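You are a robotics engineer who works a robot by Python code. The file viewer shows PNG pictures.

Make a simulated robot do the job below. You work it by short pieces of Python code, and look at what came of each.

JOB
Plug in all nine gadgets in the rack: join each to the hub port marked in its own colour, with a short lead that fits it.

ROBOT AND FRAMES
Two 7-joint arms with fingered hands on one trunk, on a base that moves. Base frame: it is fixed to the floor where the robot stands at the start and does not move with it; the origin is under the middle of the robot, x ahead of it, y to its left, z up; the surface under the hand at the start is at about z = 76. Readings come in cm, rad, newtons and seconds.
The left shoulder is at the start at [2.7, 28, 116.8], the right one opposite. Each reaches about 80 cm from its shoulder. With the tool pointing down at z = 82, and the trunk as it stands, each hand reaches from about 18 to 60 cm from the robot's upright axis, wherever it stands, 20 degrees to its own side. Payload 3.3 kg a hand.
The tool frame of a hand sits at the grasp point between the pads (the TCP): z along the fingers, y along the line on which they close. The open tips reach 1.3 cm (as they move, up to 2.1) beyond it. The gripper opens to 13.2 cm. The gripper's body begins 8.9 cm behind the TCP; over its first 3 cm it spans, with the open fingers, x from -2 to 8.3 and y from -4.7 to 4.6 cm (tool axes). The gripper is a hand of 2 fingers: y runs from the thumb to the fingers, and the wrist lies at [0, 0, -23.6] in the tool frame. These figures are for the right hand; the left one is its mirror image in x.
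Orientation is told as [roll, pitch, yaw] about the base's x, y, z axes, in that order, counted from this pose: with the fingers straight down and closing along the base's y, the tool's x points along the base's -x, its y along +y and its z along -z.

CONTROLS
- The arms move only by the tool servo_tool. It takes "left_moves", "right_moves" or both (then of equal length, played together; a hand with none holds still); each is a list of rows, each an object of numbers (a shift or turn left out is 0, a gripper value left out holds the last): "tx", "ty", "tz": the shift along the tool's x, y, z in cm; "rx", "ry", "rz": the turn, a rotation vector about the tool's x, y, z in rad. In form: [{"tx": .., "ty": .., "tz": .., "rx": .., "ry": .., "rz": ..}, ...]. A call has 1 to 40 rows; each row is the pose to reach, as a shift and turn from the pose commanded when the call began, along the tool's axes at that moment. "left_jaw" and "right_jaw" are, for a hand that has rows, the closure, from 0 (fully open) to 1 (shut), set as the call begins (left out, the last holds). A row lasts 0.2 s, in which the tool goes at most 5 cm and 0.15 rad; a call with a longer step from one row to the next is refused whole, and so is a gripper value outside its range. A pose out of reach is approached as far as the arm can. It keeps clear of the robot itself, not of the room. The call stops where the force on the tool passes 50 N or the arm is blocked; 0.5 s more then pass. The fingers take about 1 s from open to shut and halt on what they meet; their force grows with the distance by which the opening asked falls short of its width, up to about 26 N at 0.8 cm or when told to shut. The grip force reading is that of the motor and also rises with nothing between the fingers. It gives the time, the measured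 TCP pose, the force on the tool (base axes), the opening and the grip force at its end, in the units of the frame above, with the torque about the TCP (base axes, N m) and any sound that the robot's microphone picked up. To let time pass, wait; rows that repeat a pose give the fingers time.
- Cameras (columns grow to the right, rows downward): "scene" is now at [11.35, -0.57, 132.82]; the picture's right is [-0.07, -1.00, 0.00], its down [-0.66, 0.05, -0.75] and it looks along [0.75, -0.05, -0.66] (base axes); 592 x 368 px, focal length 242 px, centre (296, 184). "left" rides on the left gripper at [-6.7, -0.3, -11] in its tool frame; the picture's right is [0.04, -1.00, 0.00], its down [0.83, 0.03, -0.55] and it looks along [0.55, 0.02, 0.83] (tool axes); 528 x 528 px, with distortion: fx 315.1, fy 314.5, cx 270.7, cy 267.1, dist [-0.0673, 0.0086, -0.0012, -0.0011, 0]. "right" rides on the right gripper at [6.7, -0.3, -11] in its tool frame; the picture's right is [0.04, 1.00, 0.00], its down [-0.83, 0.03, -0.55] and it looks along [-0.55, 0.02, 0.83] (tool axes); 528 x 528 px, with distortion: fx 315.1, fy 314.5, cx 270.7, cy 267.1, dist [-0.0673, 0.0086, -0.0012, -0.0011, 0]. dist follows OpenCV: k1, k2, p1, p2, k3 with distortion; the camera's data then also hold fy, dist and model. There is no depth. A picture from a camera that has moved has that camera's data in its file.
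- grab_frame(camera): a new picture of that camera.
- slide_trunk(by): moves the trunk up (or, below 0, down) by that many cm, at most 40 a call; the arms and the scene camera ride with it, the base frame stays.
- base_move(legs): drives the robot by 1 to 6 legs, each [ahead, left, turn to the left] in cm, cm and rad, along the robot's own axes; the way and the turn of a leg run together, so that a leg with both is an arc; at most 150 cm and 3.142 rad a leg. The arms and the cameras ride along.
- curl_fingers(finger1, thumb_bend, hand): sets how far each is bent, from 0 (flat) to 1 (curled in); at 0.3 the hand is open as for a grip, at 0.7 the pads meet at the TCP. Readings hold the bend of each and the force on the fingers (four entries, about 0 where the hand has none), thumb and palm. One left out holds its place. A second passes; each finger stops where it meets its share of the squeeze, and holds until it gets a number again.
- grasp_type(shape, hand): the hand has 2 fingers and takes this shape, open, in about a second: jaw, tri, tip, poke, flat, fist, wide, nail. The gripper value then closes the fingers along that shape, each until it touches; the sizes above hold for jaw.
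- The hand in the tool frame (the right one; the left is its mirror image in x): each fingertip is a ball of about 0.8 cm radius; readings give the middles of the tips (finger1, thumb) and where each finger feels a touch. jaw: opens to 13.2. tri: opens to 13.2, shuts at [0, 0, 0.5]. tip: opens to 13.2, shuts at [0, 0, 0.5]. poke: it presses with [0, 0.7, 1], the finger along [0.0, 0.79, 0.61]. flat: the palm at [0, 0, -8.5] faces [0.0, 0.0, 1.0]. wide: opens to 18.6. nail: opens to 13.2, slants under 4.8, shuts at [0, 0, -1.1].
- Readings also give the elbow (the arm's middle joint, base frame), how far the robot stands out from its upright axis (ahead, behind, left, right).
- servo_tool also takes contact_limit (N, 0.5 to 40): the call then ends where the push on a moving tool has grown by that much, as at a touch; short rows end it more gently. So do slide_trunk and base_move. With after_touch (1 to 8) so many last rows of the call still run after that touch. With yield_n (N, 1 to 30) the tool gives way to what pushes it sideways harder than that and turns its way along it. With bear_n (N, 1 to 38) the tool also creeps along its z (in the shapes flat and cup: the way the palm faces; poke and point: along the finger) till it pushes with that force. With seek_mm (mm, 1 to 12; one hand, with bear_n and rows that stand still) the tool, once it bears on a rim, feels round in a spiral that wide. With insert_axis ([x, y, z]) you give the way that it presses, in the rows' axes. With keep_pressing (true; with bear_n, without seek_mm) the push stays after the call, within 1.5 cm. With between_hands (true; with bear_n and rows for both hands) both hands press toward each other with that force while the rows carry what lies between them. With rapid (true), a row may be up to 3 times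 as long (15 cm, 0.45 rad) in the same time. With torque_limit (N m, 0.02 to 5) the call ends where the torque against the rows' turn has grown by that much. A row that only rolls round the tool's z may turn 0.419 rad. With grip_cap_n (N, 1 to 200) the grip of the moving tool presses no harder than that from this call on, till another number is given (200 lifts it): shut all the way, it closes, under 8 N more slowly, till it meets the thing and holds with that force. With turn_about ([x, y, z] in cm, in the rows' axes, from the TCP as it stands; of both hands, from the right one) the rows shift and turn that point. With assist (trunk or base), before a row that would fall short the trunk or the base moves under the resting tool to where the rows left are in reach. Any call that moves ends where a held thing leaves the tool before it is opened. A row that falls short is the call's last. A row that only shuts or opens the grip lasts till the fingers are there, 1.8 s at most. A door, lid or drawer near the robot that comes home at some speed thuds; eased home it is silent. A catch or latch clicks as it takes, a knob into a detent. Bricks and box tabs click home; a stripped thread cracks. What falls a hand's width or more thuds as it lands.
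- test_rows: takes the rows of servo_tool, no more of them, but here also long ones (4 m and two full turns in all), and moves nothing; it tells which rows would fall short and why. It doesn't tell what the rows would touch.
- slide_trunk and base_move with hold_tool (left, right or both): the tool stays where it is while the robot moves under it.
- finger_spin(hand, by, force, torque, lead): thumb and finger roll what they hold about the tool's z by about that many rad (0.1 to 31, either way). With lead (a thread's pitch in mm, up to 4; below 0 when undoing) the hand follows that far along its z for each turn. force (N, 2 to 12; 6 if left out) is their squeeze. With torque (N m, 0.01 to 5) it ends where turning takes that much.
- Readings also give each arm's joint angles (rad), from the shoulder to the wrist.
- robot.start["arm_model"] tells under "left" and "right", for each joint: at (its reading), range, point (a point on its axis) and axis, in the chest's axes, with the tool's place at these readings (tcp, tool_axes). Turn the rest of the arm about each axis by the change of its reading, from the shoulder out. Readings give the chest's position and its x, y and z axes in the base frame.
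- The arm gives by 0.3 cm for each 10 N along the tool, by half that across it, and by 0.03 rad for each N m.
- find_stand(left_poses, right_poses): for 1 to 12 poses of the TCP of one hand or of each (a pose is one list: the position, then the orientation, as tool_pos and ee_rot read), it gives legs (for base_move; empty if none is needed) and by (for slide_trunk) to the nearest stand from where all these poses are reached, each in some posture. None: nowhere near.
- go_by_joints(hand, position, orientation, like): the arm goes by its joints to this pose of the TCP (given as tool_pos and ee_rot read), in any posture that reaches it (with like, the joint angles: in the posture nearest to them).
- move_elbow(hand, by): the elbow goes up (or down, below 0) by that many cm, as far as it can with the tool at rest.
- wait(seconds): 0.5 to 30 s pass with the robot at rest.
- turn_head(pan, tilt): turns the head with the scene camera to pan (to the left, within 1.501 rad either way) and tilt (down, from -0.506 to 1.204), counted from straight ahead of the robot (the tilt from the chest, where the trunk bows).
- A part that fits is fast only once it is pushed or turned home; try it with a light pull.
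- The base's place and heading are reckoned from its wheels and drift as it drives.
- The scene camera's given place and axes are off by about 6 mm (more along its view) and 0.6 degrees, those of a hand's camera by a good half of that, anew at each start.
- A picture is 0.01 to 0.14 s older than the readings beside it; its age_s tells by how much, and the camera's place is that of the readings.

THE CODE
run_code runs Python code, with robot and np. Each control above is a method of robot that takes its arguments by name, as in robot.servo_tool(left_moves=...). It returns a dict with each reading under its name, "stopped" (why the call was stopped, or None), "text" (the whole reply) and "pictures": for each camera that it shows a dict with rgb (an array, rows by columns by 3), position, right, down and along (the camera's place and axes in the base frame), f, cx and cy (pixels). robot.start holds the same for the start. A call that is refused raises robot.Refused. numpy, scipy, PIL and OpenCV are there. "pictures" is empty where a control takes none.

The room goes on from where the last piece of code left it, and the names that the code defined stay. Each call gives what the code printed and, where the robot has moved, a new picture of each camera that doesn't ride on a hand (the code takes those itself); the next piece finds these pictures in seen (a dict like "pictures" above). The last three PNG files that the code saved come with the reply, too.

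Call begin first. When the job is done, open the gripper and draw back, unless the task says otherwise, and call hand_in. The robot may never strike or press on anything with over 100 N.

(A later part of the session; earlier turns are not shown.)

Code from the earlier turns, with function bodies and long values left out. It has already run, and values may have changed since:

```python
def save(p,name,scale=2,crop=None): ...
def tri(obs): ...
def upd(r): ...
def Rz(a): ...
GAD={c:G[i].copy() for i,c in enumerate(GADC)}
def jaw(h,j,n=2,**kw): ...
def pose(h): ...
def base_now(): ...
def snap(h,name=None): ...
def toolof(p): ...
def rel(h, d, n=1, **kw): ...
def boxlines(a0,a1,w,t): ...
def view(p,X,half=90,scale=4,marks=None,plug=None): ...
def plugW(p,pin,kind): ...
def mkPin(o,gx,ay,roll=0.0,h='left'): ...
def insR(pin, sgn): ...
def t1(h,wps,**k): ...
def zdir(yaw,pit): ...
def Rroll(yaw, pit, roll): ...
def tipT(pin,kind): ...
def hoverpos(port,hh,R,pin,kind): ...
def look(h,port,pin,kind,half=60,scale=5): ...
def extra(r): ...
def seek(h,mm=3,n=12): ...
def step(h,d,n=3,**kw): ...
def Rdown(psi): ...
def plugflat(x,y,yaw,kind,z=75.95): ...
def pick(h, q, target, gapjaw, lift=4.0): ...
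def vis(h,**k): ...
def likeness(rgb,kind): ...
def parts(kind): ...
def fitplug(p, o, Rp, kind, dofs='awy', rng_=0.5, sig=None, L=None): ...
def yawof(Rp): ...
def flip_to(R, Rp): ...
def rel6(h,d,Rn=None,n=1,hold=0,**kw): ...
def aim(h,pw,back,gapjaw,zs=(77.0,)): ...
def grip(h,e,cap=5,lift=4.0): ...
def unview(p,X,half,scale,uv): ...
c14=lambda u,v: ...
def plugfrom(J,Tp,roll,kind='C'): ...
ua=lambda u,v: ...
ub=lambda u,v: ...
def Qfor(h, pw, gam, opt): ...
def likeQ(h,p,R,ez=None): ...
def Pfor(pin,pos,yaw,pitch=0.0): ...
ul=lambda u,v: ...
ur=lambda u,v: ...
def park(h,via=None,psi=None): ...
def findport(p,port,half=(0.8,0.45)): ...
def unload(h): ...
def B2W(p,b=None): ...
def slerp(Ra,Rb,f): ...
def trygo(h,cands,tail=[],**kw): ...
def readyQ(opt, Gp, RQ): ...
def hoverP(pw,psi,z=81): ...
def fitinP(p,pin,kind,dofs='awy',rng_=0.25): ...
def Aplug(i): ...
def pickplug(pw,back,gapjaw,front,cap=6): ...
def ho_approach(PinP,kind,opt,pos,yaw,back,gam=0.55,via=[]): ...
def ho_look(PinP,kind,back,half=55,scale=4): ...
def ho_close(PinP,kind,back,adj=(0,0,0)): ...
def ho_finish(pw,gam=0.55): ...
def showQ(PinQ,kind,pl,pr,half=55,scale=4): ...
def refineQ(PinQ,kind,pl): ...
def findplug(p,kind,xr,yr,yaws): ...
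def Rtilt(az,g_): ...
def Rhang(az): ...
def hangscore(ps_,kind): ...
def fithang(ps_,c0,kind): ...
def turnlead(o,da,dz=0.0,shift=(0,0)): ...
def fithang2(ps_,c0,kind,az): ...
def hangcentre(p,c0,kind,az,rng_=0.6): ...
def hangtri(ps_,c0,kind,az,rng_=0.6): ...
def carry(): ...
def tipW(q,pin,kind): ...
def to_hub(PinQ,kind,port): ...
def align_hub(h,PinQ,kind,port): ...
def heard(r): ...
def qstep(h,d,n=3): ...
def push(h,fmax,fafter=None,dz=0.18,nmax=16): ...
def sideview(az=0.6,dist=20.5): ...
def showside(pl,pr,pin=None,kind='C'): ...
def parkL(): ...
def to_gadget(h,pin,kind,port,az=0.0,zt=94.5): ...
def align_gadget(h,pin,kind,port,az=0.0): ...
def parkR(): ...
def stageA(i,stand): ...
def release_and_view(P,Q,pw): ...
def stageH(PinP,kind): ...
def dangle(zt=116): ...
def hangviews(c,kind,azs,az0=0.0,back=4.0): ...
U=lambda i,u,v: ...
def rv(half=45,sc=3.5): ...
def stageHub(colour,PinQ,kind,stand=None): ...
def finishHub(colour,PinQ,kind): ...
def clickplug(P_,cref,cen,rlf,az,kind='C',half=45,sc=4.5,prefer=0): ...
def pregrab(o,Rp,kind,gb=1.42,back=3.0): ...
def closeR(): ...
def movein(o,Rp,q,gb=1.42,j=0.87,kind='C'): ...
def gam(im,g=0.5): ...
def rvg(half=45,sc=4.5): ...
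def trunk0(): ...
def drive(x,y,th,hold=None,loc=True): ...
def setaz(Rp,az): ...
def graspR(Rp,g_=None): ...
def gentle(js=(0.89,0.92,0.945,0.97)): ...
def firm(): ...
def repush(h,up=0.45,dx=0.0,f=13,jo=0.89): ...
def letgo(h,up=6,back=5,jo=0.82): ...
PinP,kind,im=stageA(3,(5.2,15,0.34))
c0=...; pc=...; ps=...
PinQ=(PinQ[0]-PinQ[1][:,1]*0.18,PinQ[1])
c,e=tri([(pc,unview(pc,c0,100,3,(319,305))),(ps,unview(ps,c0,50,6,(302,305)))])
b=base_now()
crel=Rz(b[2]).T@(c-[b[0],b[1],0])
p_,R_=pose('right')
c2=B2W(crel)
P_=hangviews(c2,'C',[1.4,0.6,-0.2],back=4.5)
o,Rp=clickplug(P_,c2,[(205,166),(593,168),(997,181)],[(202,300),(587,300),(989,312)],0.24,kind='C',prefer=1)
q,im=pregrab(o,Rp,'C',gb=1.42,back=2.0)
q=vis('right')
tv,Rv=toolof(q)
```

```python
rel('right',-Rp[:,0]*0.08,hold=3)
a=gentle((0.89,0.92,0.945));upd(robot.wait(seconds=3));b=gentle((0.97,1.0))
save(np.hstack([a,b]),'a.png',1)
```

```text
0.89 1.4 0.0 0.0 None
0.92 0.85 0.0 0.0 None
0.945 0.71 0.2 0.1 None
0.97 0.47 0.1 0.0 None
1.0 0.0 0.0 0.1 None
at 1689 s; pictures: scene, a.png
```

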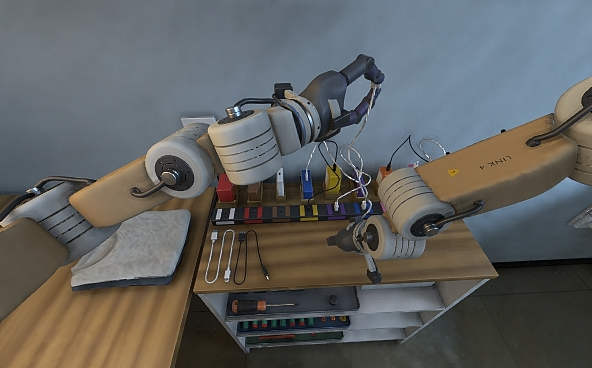

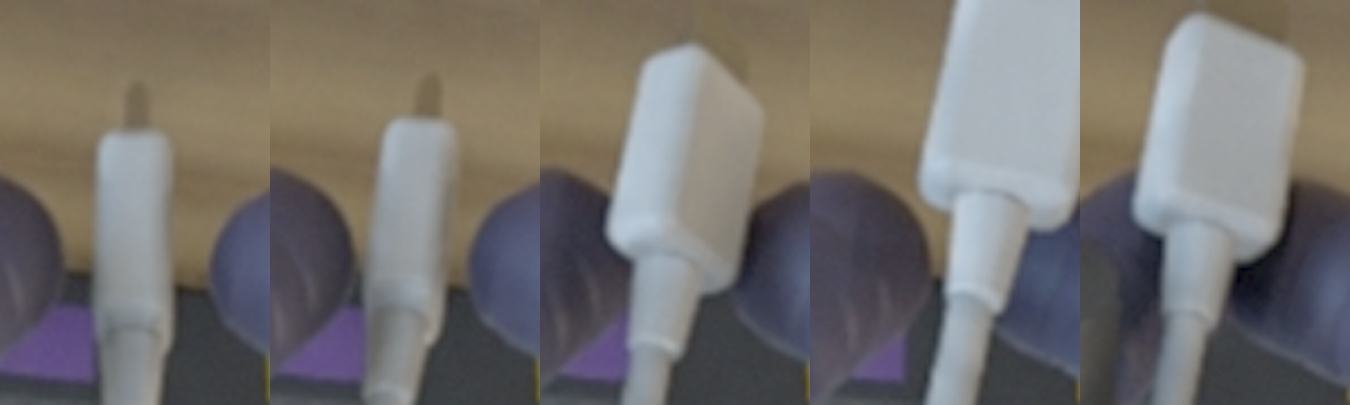

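```python
jaw('right',0.78,n=3,grip_cap_n=200)
upd(robot.wait(seconds=1))
w=Rp[:,1]*[1,1,0];rel('right',-w*4+[0,0,1.5],n=5,hold=2)
upd(robot.wait(seconds=30))
c2=o-Rp[:,0]*0.97
P_=hangviews(c2,'C',[0.3,1.7,1.0],back=4.5)
save(np.hstack([view(p,c2,45,4.5) for p in P_]),'b.png',1)
save(P_[2]['rgb'],'a.png',1)
```

```text
at 1733 s; pictures: scene, b.png, a.png
```

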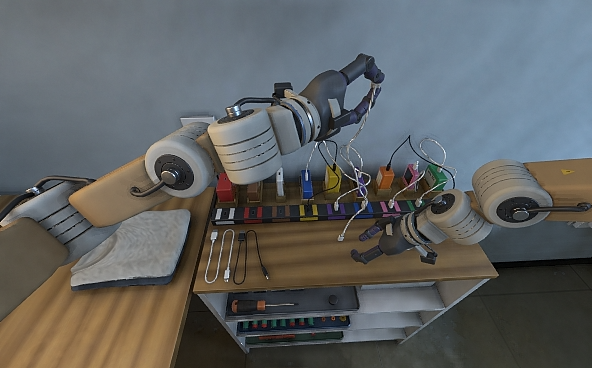

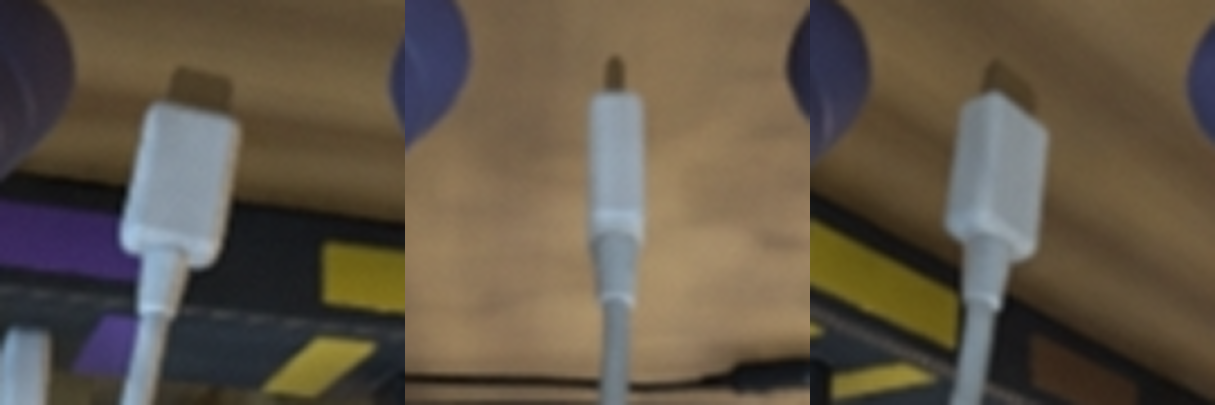

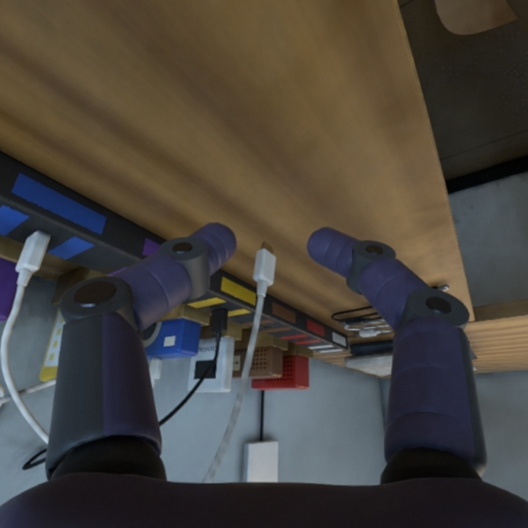

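```python
o,Rp=clickplug(P_,c2,[(180,185),(616,172),(997,177)],[(157,312),(618,298),(982,305)],1.65,kind='C',prefer=1)
save(np.hstack([view(p,c2,45,4.5,None,(o,Rp,'C')) for p in P_]),'b.png',1)
GG=0.55
q,im=pregrab(o,Rp,'C',gb=1.42,back=2.0)
q,im2=movein(o-Rp[:,1]*0.18,Rp,q,gb=1.45,j=0.87,kind='C')
upd(robot.wait(seconds=5));q=vis('right');tv,Rv=toolof(q);print(Rv.T@(o-tv))
save(np.hstack([im,view(q,o-Rp[:,0],45,4.5,None,(o,Rp,'C')),rvg()]),'a.png',1)
```

```text
[49.309  2.598 79.493] [array([-0.2, -0.4]), array([-0.2,  0.5]), array([ 0.1, -0.1])] [49.283  2.361 81.268] [array([-0.2, -0.1]), array([-0.3,  0.6]), array([ 0.3, -0.5])] 1.7907272469835382
axis [ 0.015  0.133 -0.991]
[]
in tool [ 0.612 -0.1    1.724]
[ 0.461 -0.098  1.812]
at 1742 s; pictures: scene, b.png, a.png
```

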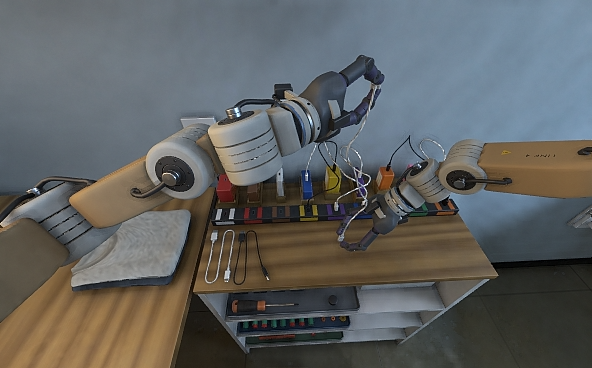

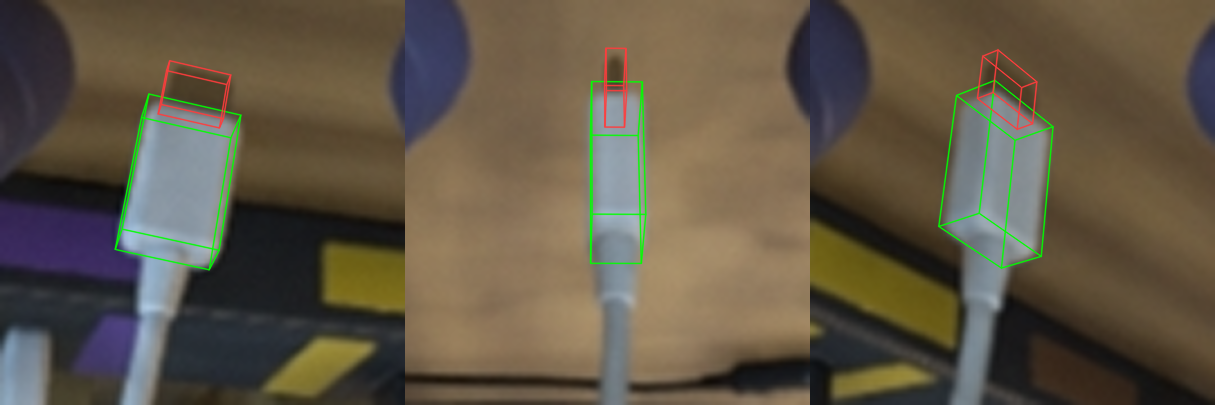

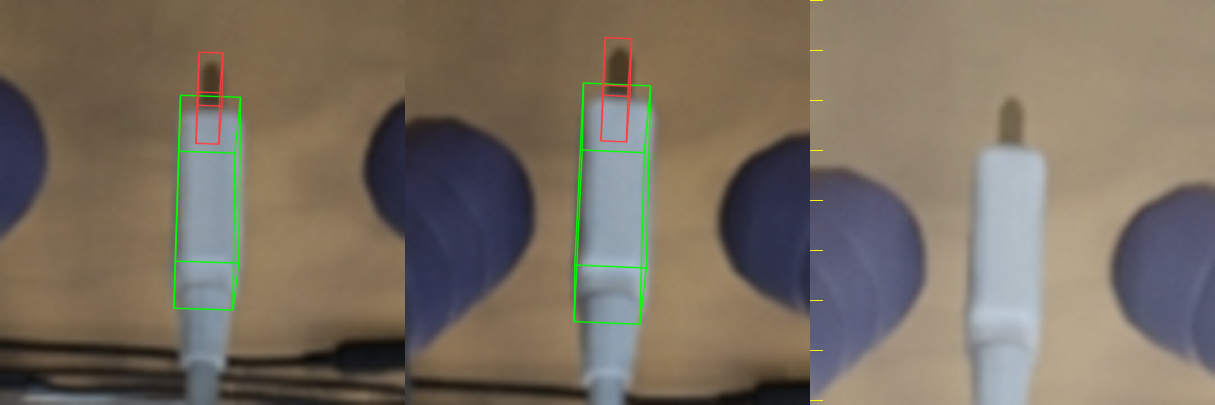

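```python
Rr=pose('right')[1];rel('right',-Rr[:,1]*0.08+Rp[:,1]*0.05,hold=4);a=rvg()
closeR();save(np.hstack([a,rvg()]),'a.png',1)
```

```text
{'right_finger_gap': 0.12, 'right_gripper_force': 3.8, 'right_finger forces': [2.8, 0.0, 0.0, 0.1, 2.8, 0.1], 'right_fingertips': [[0.04, 0.73, 0.41], [0.03, -0.71, 0.44]], 'right_touch': [[-0.01, 0.43, 0.33], [0.04, -0.28, 0.42]]}
at 1745 s; pictures: scene, a.png
```

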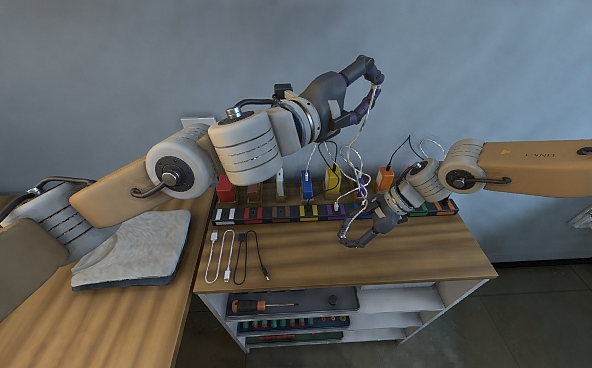

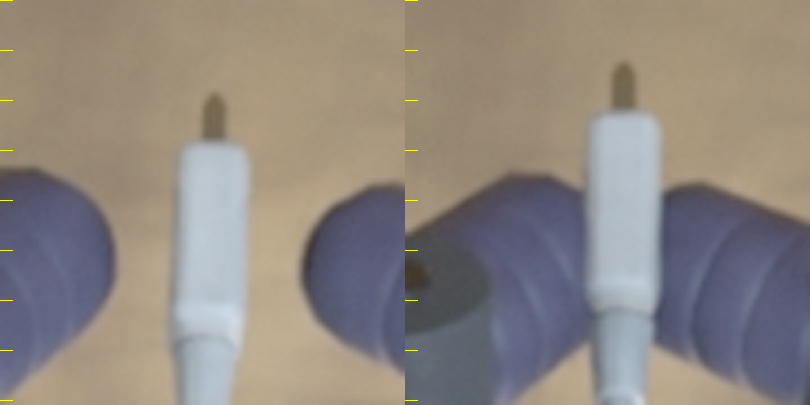

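```python
rel('right',Rp[:,1]*0.5,n=3,hold=3)
jaw('right',0.88,n=3,grip_cap_n=4)
a=rvg()
rel('right',-Rp[:,1]*0.9,n=3,hold=3)
upd(robot.wait(seconds=12));b=rvg();upd(robot.wait(seconds=0.6))
q=vis('right');tv,Rv=toolof(q);print(Rv.T@(o-tv))
save(np.hstack([a,b,gam(view(q,o-Rp[:,0],45,4.5,None,(o,Rp,'C')),0.7)]),'a.png',1)
```

```text
[0.215 0.068 1.998]
at 1762 s; pictures: scene, a.png
```

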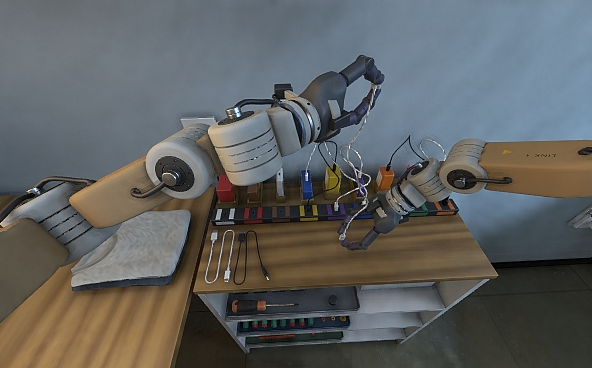

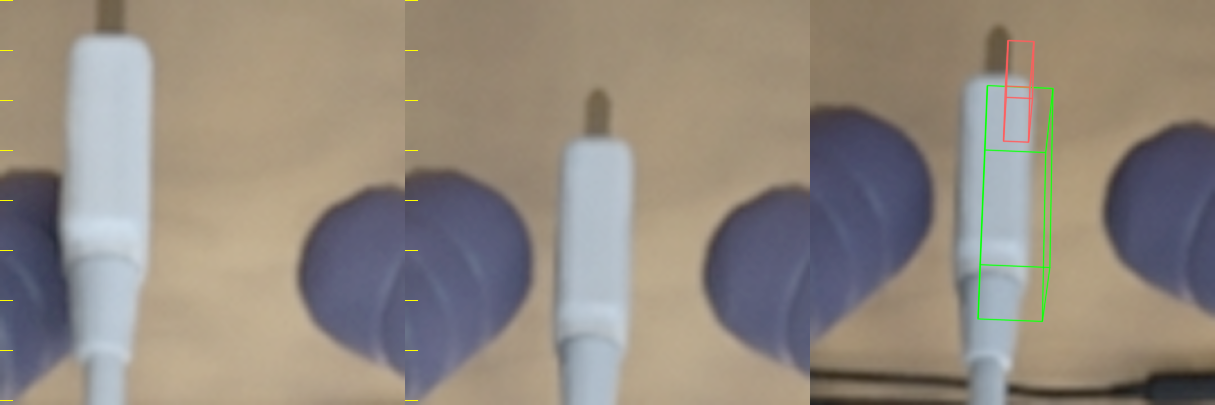

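```python
upd(robot.wait(seconds=8))
def sidez(n=4,half=16,sc=16):
    acc=None
    for i in range(n):
        s=snap('scene');acc=s['rgb'].astype(float) if acc is None else acc+s['rgb']
    s=dict(s);s['rgb']=(acc/n).astype(np.uint8)
    r=robot.wait(seconds=0.5);upd(r);p_,R_=pose('right')
    ft=[p_+R_@np.array(f) for f in r['right_fingertips']]
    X=p_+R_@np.array([0,0,0.48])
    a=gam(view(s,X,half,sc),0.7);b=gam(view(s,X,half,sc,[(ft[0],(255,255,0)),(ft[1],(0,255,0)),(X,(255,0,0))]),0.7)
    return s,np.hstack([a,b])
s,im=sidez();save(im,'a.png',1);save(rvg(),'b.png',1)
```

```text
at 1770 s; pictures: scene, a.png, b.png
```

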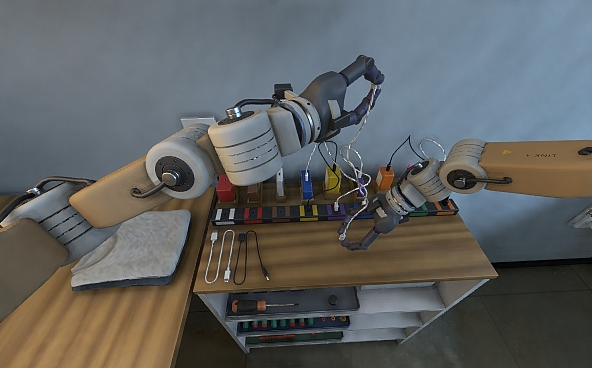

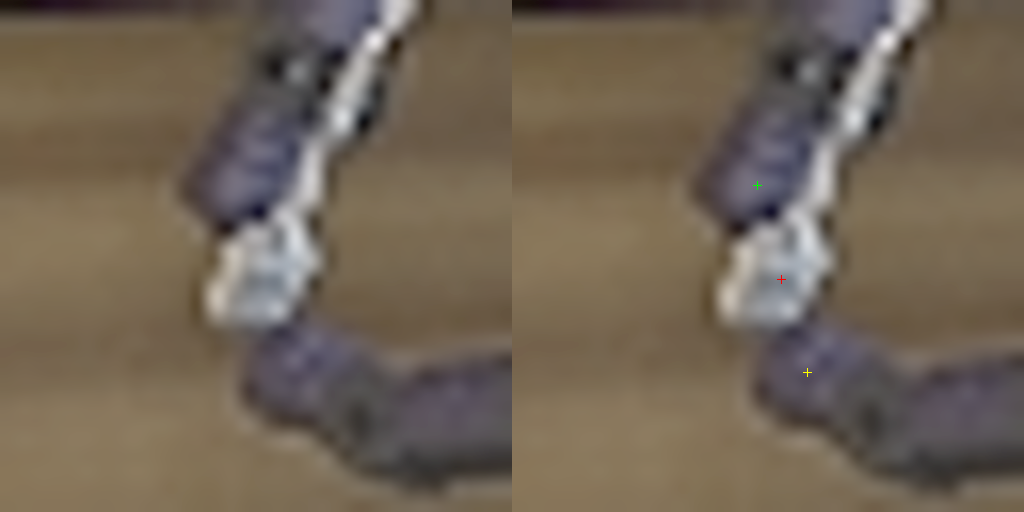

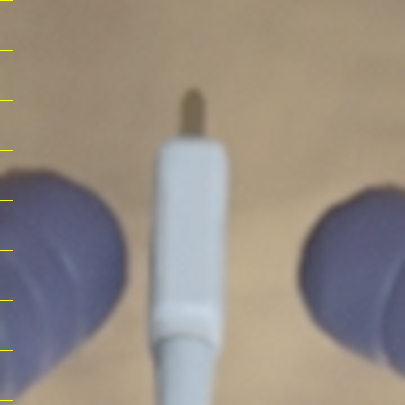

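```python
Rr=pose('right')[1];rel('right',-Rr[:,1]*0.22-Rp[:,1]*0.27,n=2,hold=4)
upd(robot.wait(seconds=3))
s,im=sidez();save(im,'a.png',1);save(rvg(),'b.png',1)
```

```text
at 1775 s; pictures: scene, a.png, b.png
```

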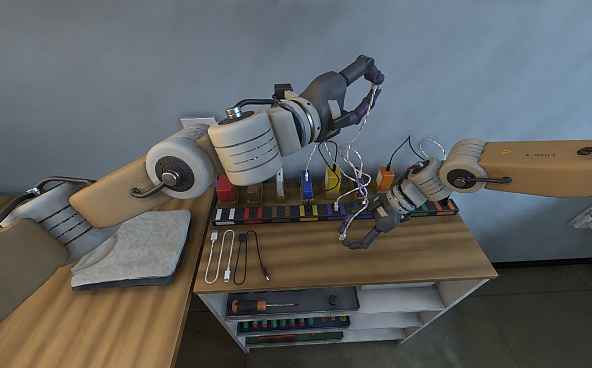

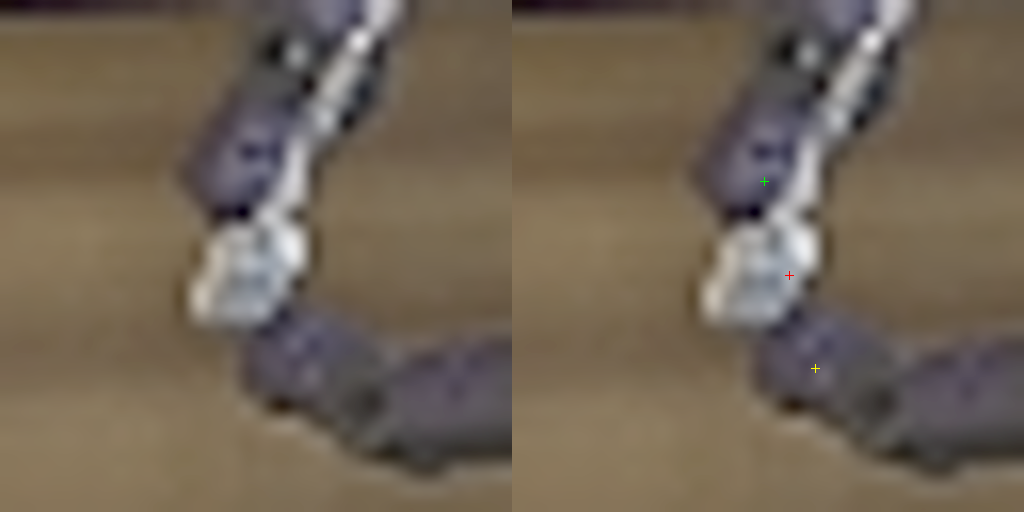

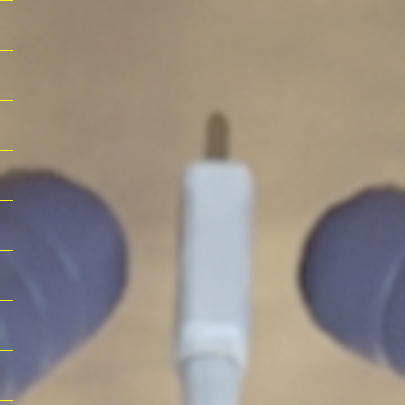

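```python
rel('right',-Rp[:,0]*0.28,hold=4);upd(robot.wait(seconds=1));a=rvg()
closeR();save(np.hstack([a,rvg()]),'a.png',1)
```

```text
{'right_finger_gap': 0.09, 'right_gripper_force': 3.4, 'right_finger forces': [2.3, 0.0, 0.1, 0.0, 2.3, 0.0], 'right_fingertips': [[0.02, 0.8, 0.37], [-0.01, -0.73, 0.44]], 'right_touch': [[0.01, 0.54, 0.39], [0.03, -0.17, 0.48]]}
at 1780 s; pictures: scene, a.png
```

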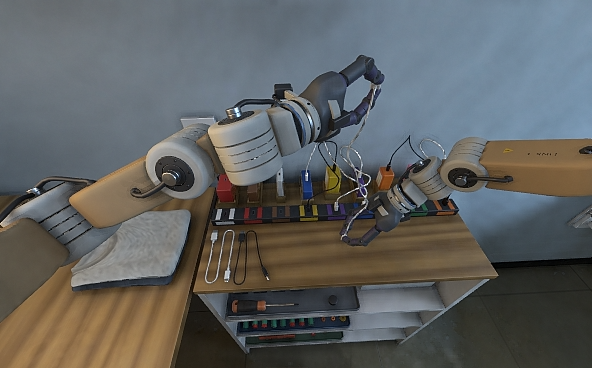

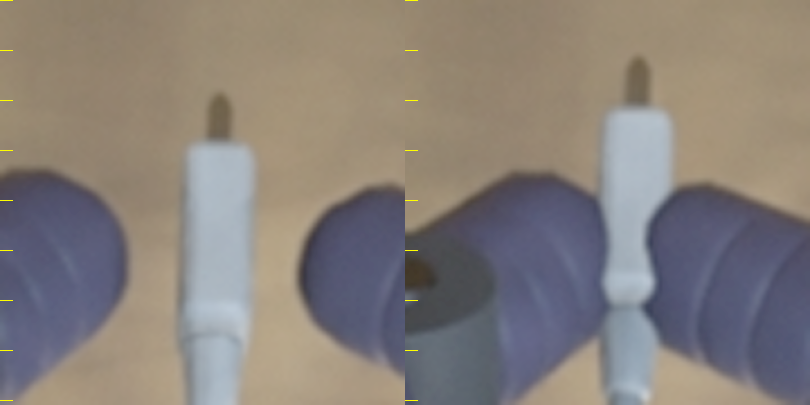

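```python
rel('right',-Rp[:,0]*0.3,hold=3)
jaw('right',0.87,n=3,grip_cap_n=3)
rel('right',Rp[:,0]*0.45,hold=3)
upd(robot.wait(seconds=25));a=rvg();upd(robot.wait(seconds=0.6));b=rvg()
s,im=sidez();save(im,'a.png',1);save(np.hstack([a,b]),'b.png',1)
```

```text
at 1813 s; pictures: scene, a.png, b.png
```

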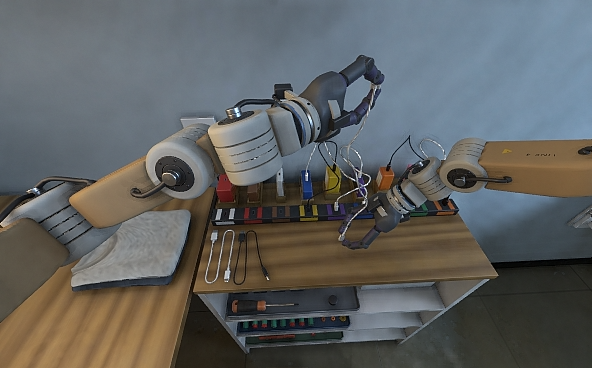

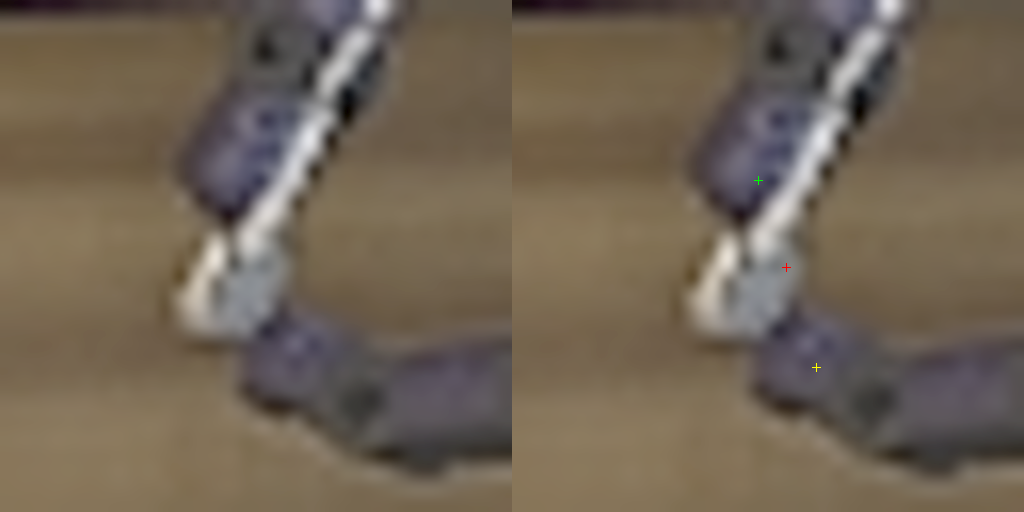

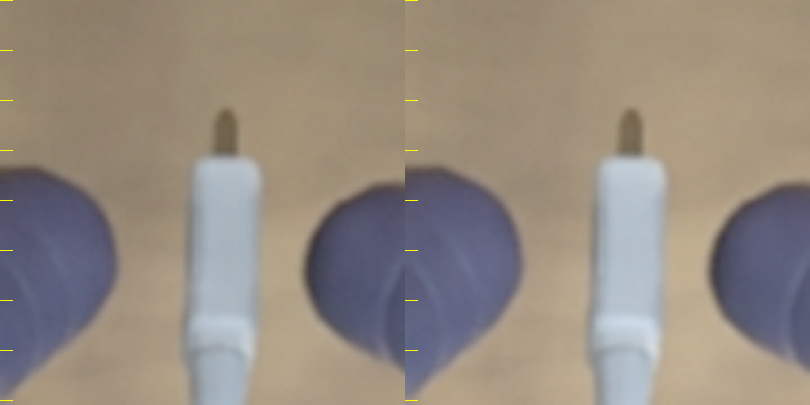

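```python
Rr=pose('right')[1];rel('right',Rr[:,1]*0.11+Rp[:,1]*0.33+Rp[:,0]*0.05,n=2,hold=4)
upd(robot.wait(seconds=3))
s,im=sidez();save(im,'a.png',1)
save(np.hstack([rvg(),gentle((0.895,0.92))]),'b.png',1)
```

```text
0.895 1.53 0.1 0.1 None
0.92 0.92 0.0 0.0 None
at 1820 s; pictures: scene, a.png, b.png
```

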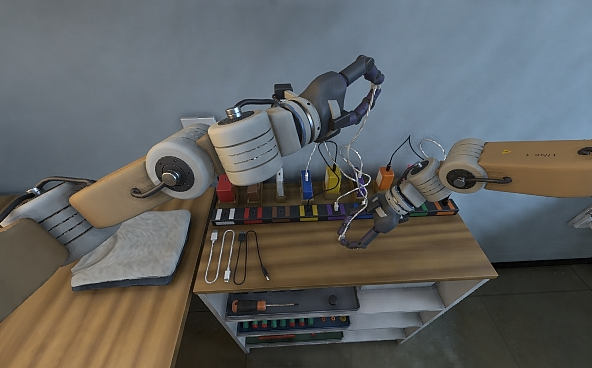

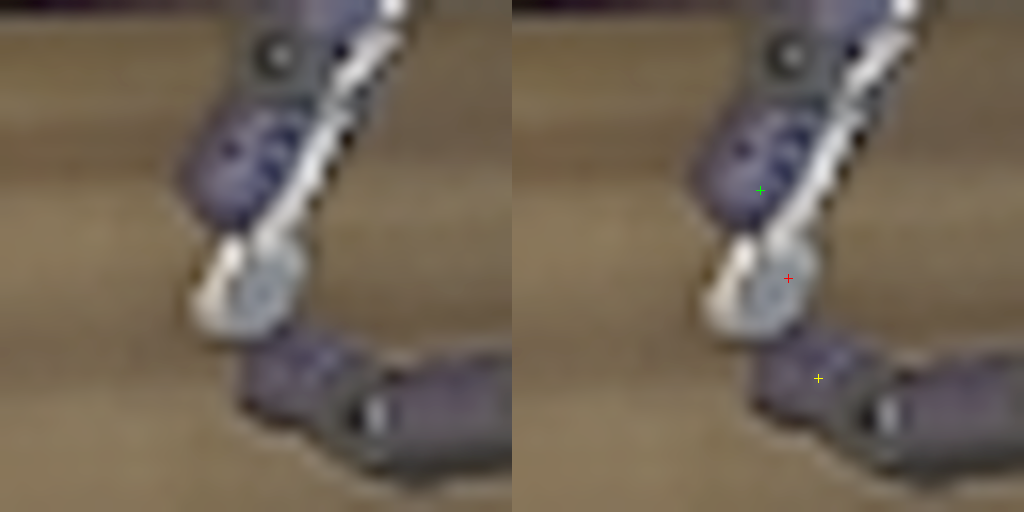

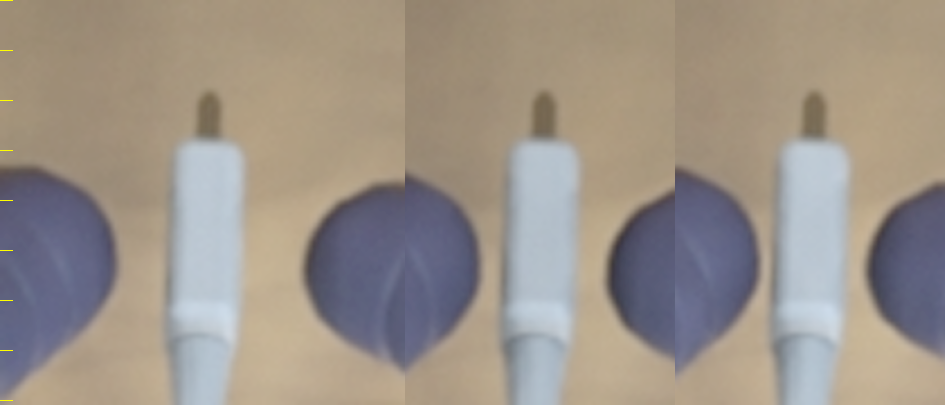

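```python
save(gentle((0.968,)),'b.png',1.3)
```

```text
0.968 0.68 0.9 0.8 [[-0.06, 0.44, 0.46], [0.02, -0.33, 0.48]]
at 1822 s; pictures: scene, b.png
```

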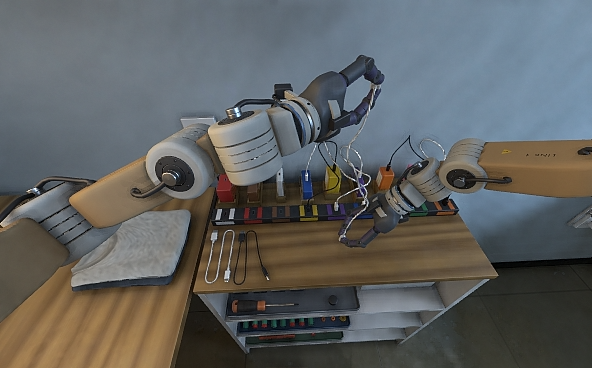

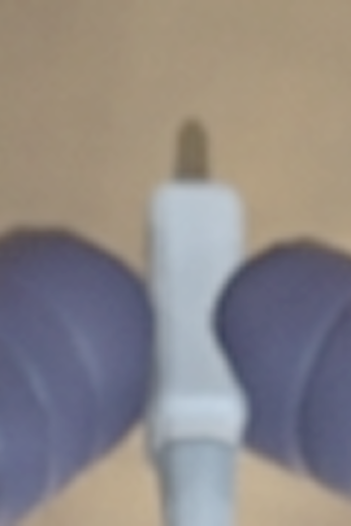

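```python
s,im=sidez();save(im,'a.png',1);save(rvg(),'b.png',1.3)
r=upd(robot.wait(seconds=0.5));print(r['right_finger_gap'],r['right_fingertips'],r.get('right_touch'),r['right_finger forces'])
```

```text
0.4 [[-0.06, 0.91, 0.48], [-0.01, -1.0, 0.35]] None [0.1, 0.0, 0.1, 0.0, 0.0, 0.0]
at 1825 s; pictures: scene, a.png, b.png
```

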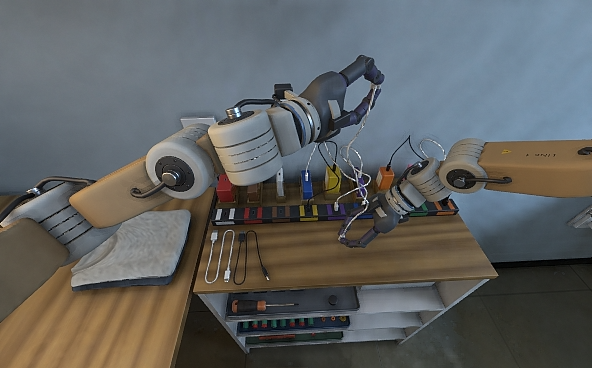

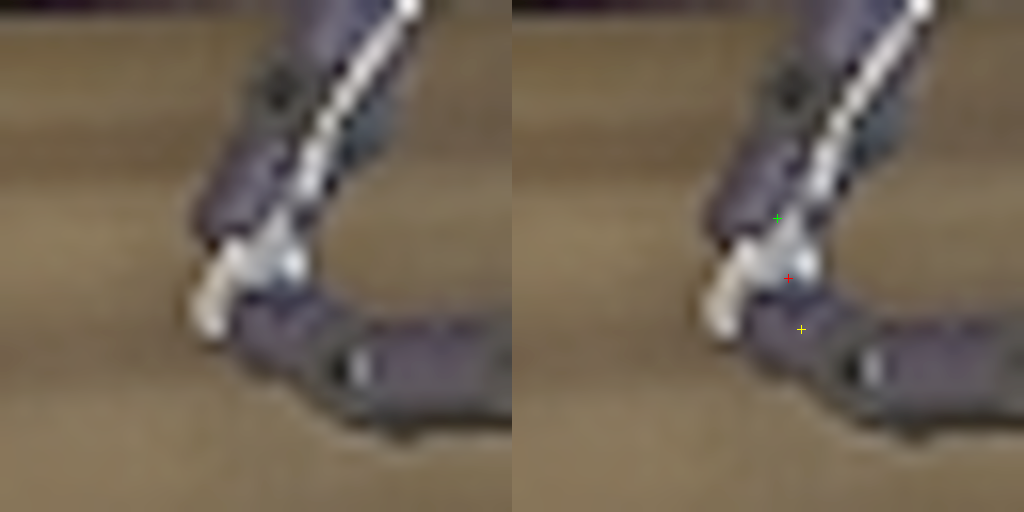

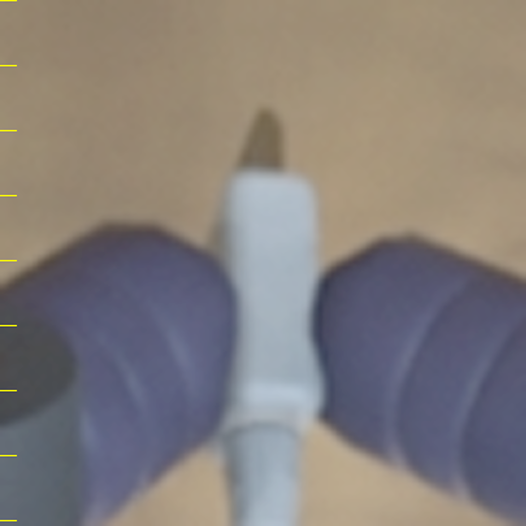

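```python
a=gentle((1.0,));save(np.hstack([a,firm()]),'b.png',1)
```

```text
1.0 0.16 2.5 2.4 [[0.01, 0.33, 0.33], [0.07, -0.39, 0.36]]
0.01 [[0.0, 0.13, 0.55], [0.01, -0.51, 0.46]] [7.5, 0.1, 0.0, 0.0, 7.5, 0.0]
0.01 [[0.04, 0.28, 0.32], [0.0, -0.38, 0.45]] [20.2, 0.1, 0.0, 0.0, 20.3, 0.1]
at 1828 s; pictures: scene, b.png
```

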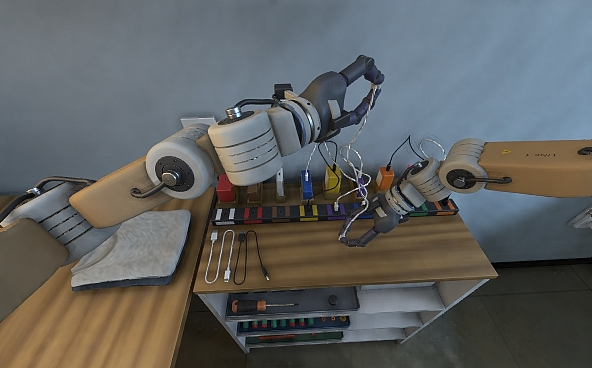

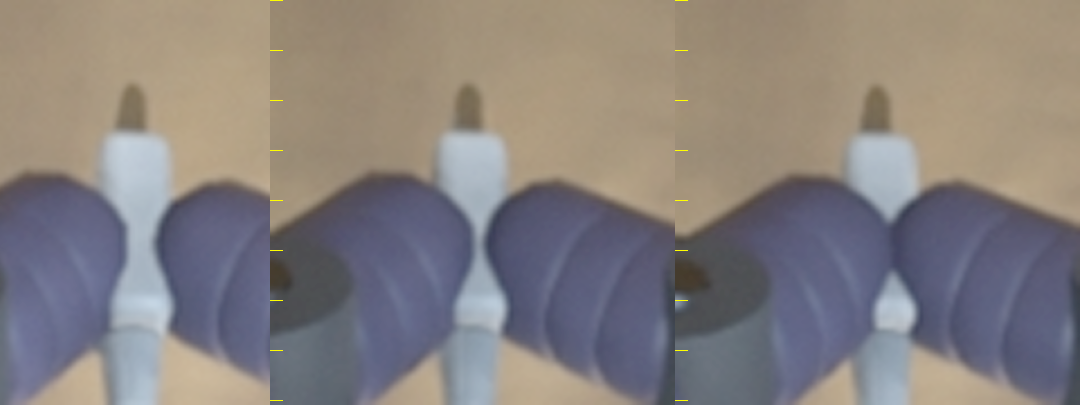

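```python
trunk0()
PinQ,ent,ims=stageHub('red',PinQ,kind)
print(ent,PinQ);save(rvg(),'b.png',1);save(gam(np.hstack(ims),0.7),'a.png',1)
```

```text
W corr [ 0.081  0.138 -0.   ] [('scene', 183), ('left', 128), ('right', 80)]
base [ 7.298 14.846 -0.008]
refine dy 0.01 slope 0.00 a [-0.523 -0.031  0.852]
tip-port [-0.12   0.02   0.399] axis [ 0.003  0.001 -1.   ] fit (86, 0.12130061741758309)
[z 81.53 F -0.1 0.1 -0.1] [z 81.26 F 0.2 -0.6 0.5] [z 81.26 F -0.2 -1.1 2.4] [z 81.05 F -0.1 -1.1 4.1] [z 81.06 F 0.1 -1.3 5.6] [z 80.91 F 0.4 -1.2 8.9] 
tip-port [-0.062  0.043 -0.349] axis [ 0.006 -0.001 -1.   ] fit (73, 0.11722574468329178)
True (array([-0.764, -0.035,  1.669]), array([[-0.523,  0.852, -0.016],
       [-0.031,  0.   ,  1.   ],
       [ 0.852,  0.523,  0.026]]))
at 1853 s; pictures: scene, b.png, a.png
```

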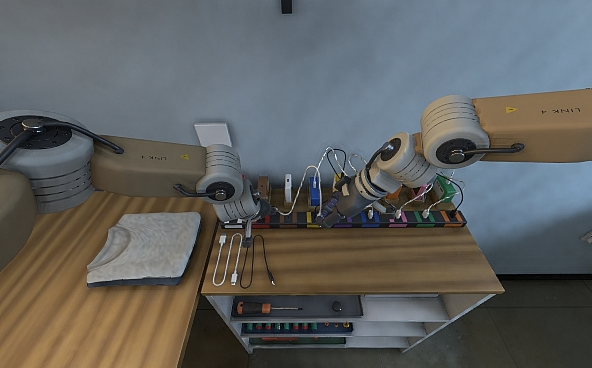

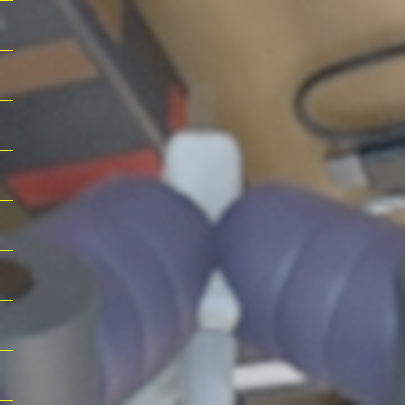

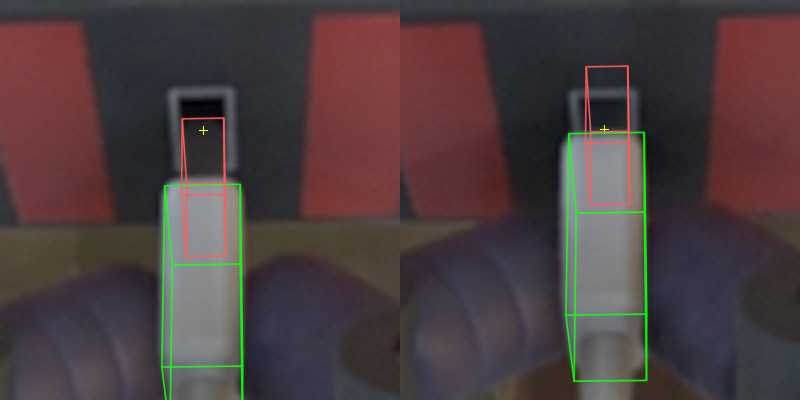

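```python
ok,im=finishHub('red',PinQ,kind);print(ok);save(gam(im,0.7),'b.png',1)
if ok:
    pl,pr=sideview()
    PinR=mkPin([0.65,-0.05,1.7],0.55,0.0,h='right')
    save(gam(showside(pl,pr,PinR,'C'),0.7),'a.png',1)
```

```text
[z 80.81 F -0.0 -1.2 10.6] [z 80.53 F 0.1 -0.8 10.6] [z 80.34 F 0.0 -0.7 10.2 ['heard: snap']] [z 80.31 F 0.1 -0.3 11.8] [z 80.31 F 0.7 -0.3 14.4] [z 80.28 F -0.6 0.5 17.5] 
tip-port [ 0.017  0.022 -0.971] axis [ 0.009 -0.001 -1.   ] fit (66, 0.15629648219808231)
step [0.  0.  0.8] pos [59.314 25.274 80.37 ] F [2.2, -1.96, 3.65] M [-0.03, 0.0, 0.0] [] 
step [0.    0.    0.182] pos [59.234 25.315 80.37 ] F [3.33, -1.56, -1.46] M [-0.07, 0.0, 0.02] [] 
left t 1864.8 pos [54.46, 26.89, 90.49] rot [0.037, 0.552, -3.096] F [-0.9, -0.3, 0.1] gap 2.49 gf 0.1 stop None
True
at 1871 s; pictures: scene, b.png, a.png
```

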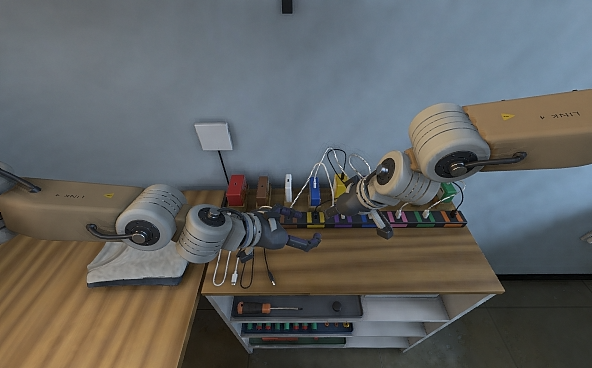

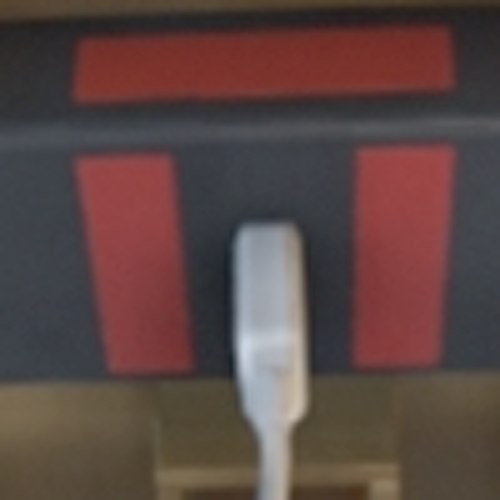

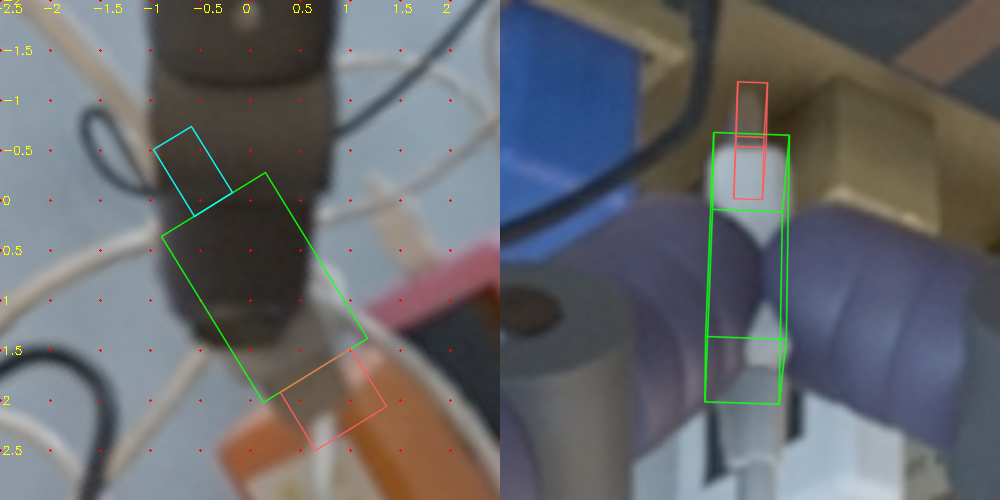

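```python
for h in('right','left'):
    p_,R_=pose(h);assert trygo(h,[[(p_+[0,2,9],R_)]],step=2)
pl,pr=snap('left'),snap('right')
PinR=mkPin([0.5,-0.07,1.74],0.55,-0.05,h='right')
save(gam(showside(pl,pr,PinR,'C'),0.7),'a.png',1)
```

```text
at 1874 s; pictures: scene, a.png
```

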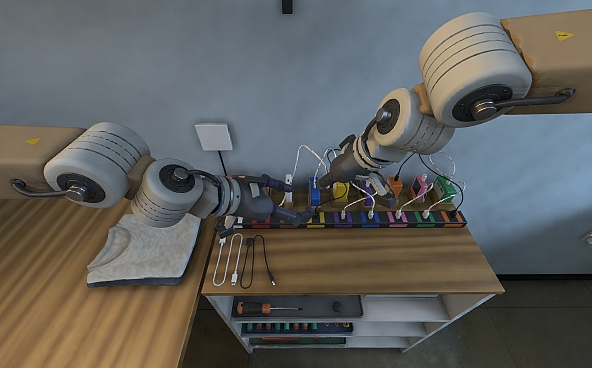

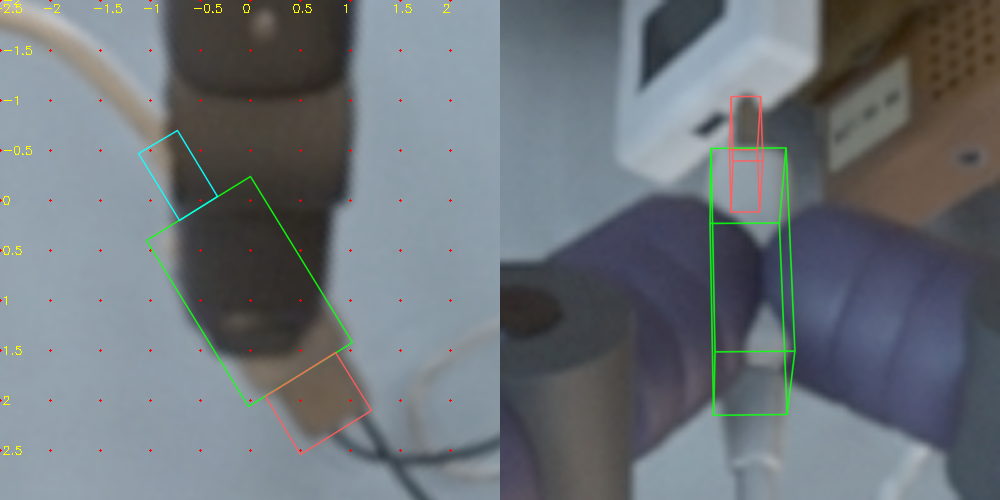

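```python
PinR=mkPin([0.5,-0.06,1.7],0.545,-0.04,h='right')
parkL()
RI=insR(PinR,1)
p_,R_=pose('right');assert trygo('right',[[(np.array([53,12,97.]),slerp(R_,RI,0.3))]],step=2,rstep=0.1)
port=GAD['red'];drive(5.2,18.5,0.5,hold='right')
assert trygo('right',[[(np.array([56,26,96.]),slerp(pose('right')[1],RI,0.7)),(np.array([60,32,95.]),RI)]],step=2,rstep=0.1)
to_gadget('right',PinR,'C',port,az=0,zt=93)
q=snap('right');save(np.hstack([view(q,port+[0,0,0.7],66,4,[(port,(255,255,0))],plugW(q,PinR,'C')),q['rgb']]),'a.png',1)
```

```text
W corr [0.052 0.387 0.01 ] [('scene', 188), ('left', 67), ('right', 136)]
base [ 4.448 18.406  0.494]
at 1891 s; pictures: scene, a.png
```

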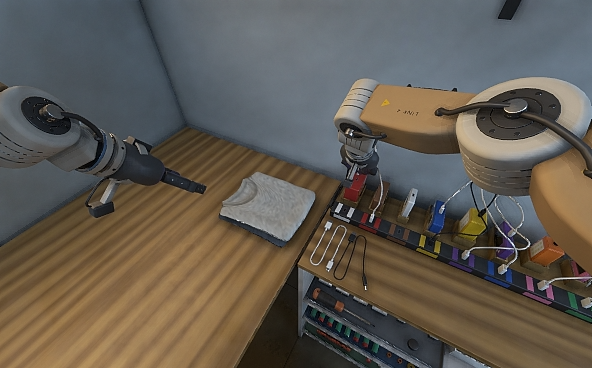

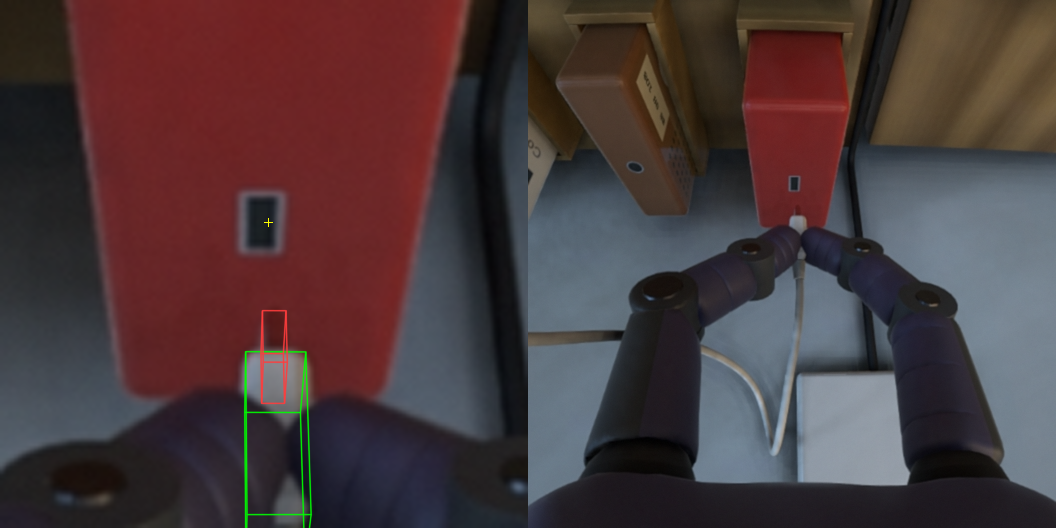

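```python
Xp,im=align_gadget('right',PinR,'C',port)
q=snap('right');d=tipW(q,PinR,'C')-Xp
if np.linalg.norm(d[:2])>0.08: rel('right',[-d[0]*0.7,-d[1]*0.7,0],hold=3)
push('right',5)
q=snap('right');print(tipW(q,PinR,'C')-Xp)
save(np.hstack([im,view(q,Xp+[0,0,0.7],50,4)]),'a.png',1)
```

```text
port [ 0.008 -0.077  0.006] (np.float64(0.94), np.float64(0.34))
port [-0.014 -0.113 -0.025] (np.float64(0.92), np.float64(0.32))
tip-port [0.047 0.031 0.462]
[z 86.48 F -0.2 -0.4 -0.0] [z 86.54 F -0.0 0.5 1.1] [z 86.27 F -1.2 -0.6 4.6] [z 86.22 F -0.8 -0.3 6.8] 
[-0.031  0.018  0.121]
at 1896 s; pictures: scene, a.png
```

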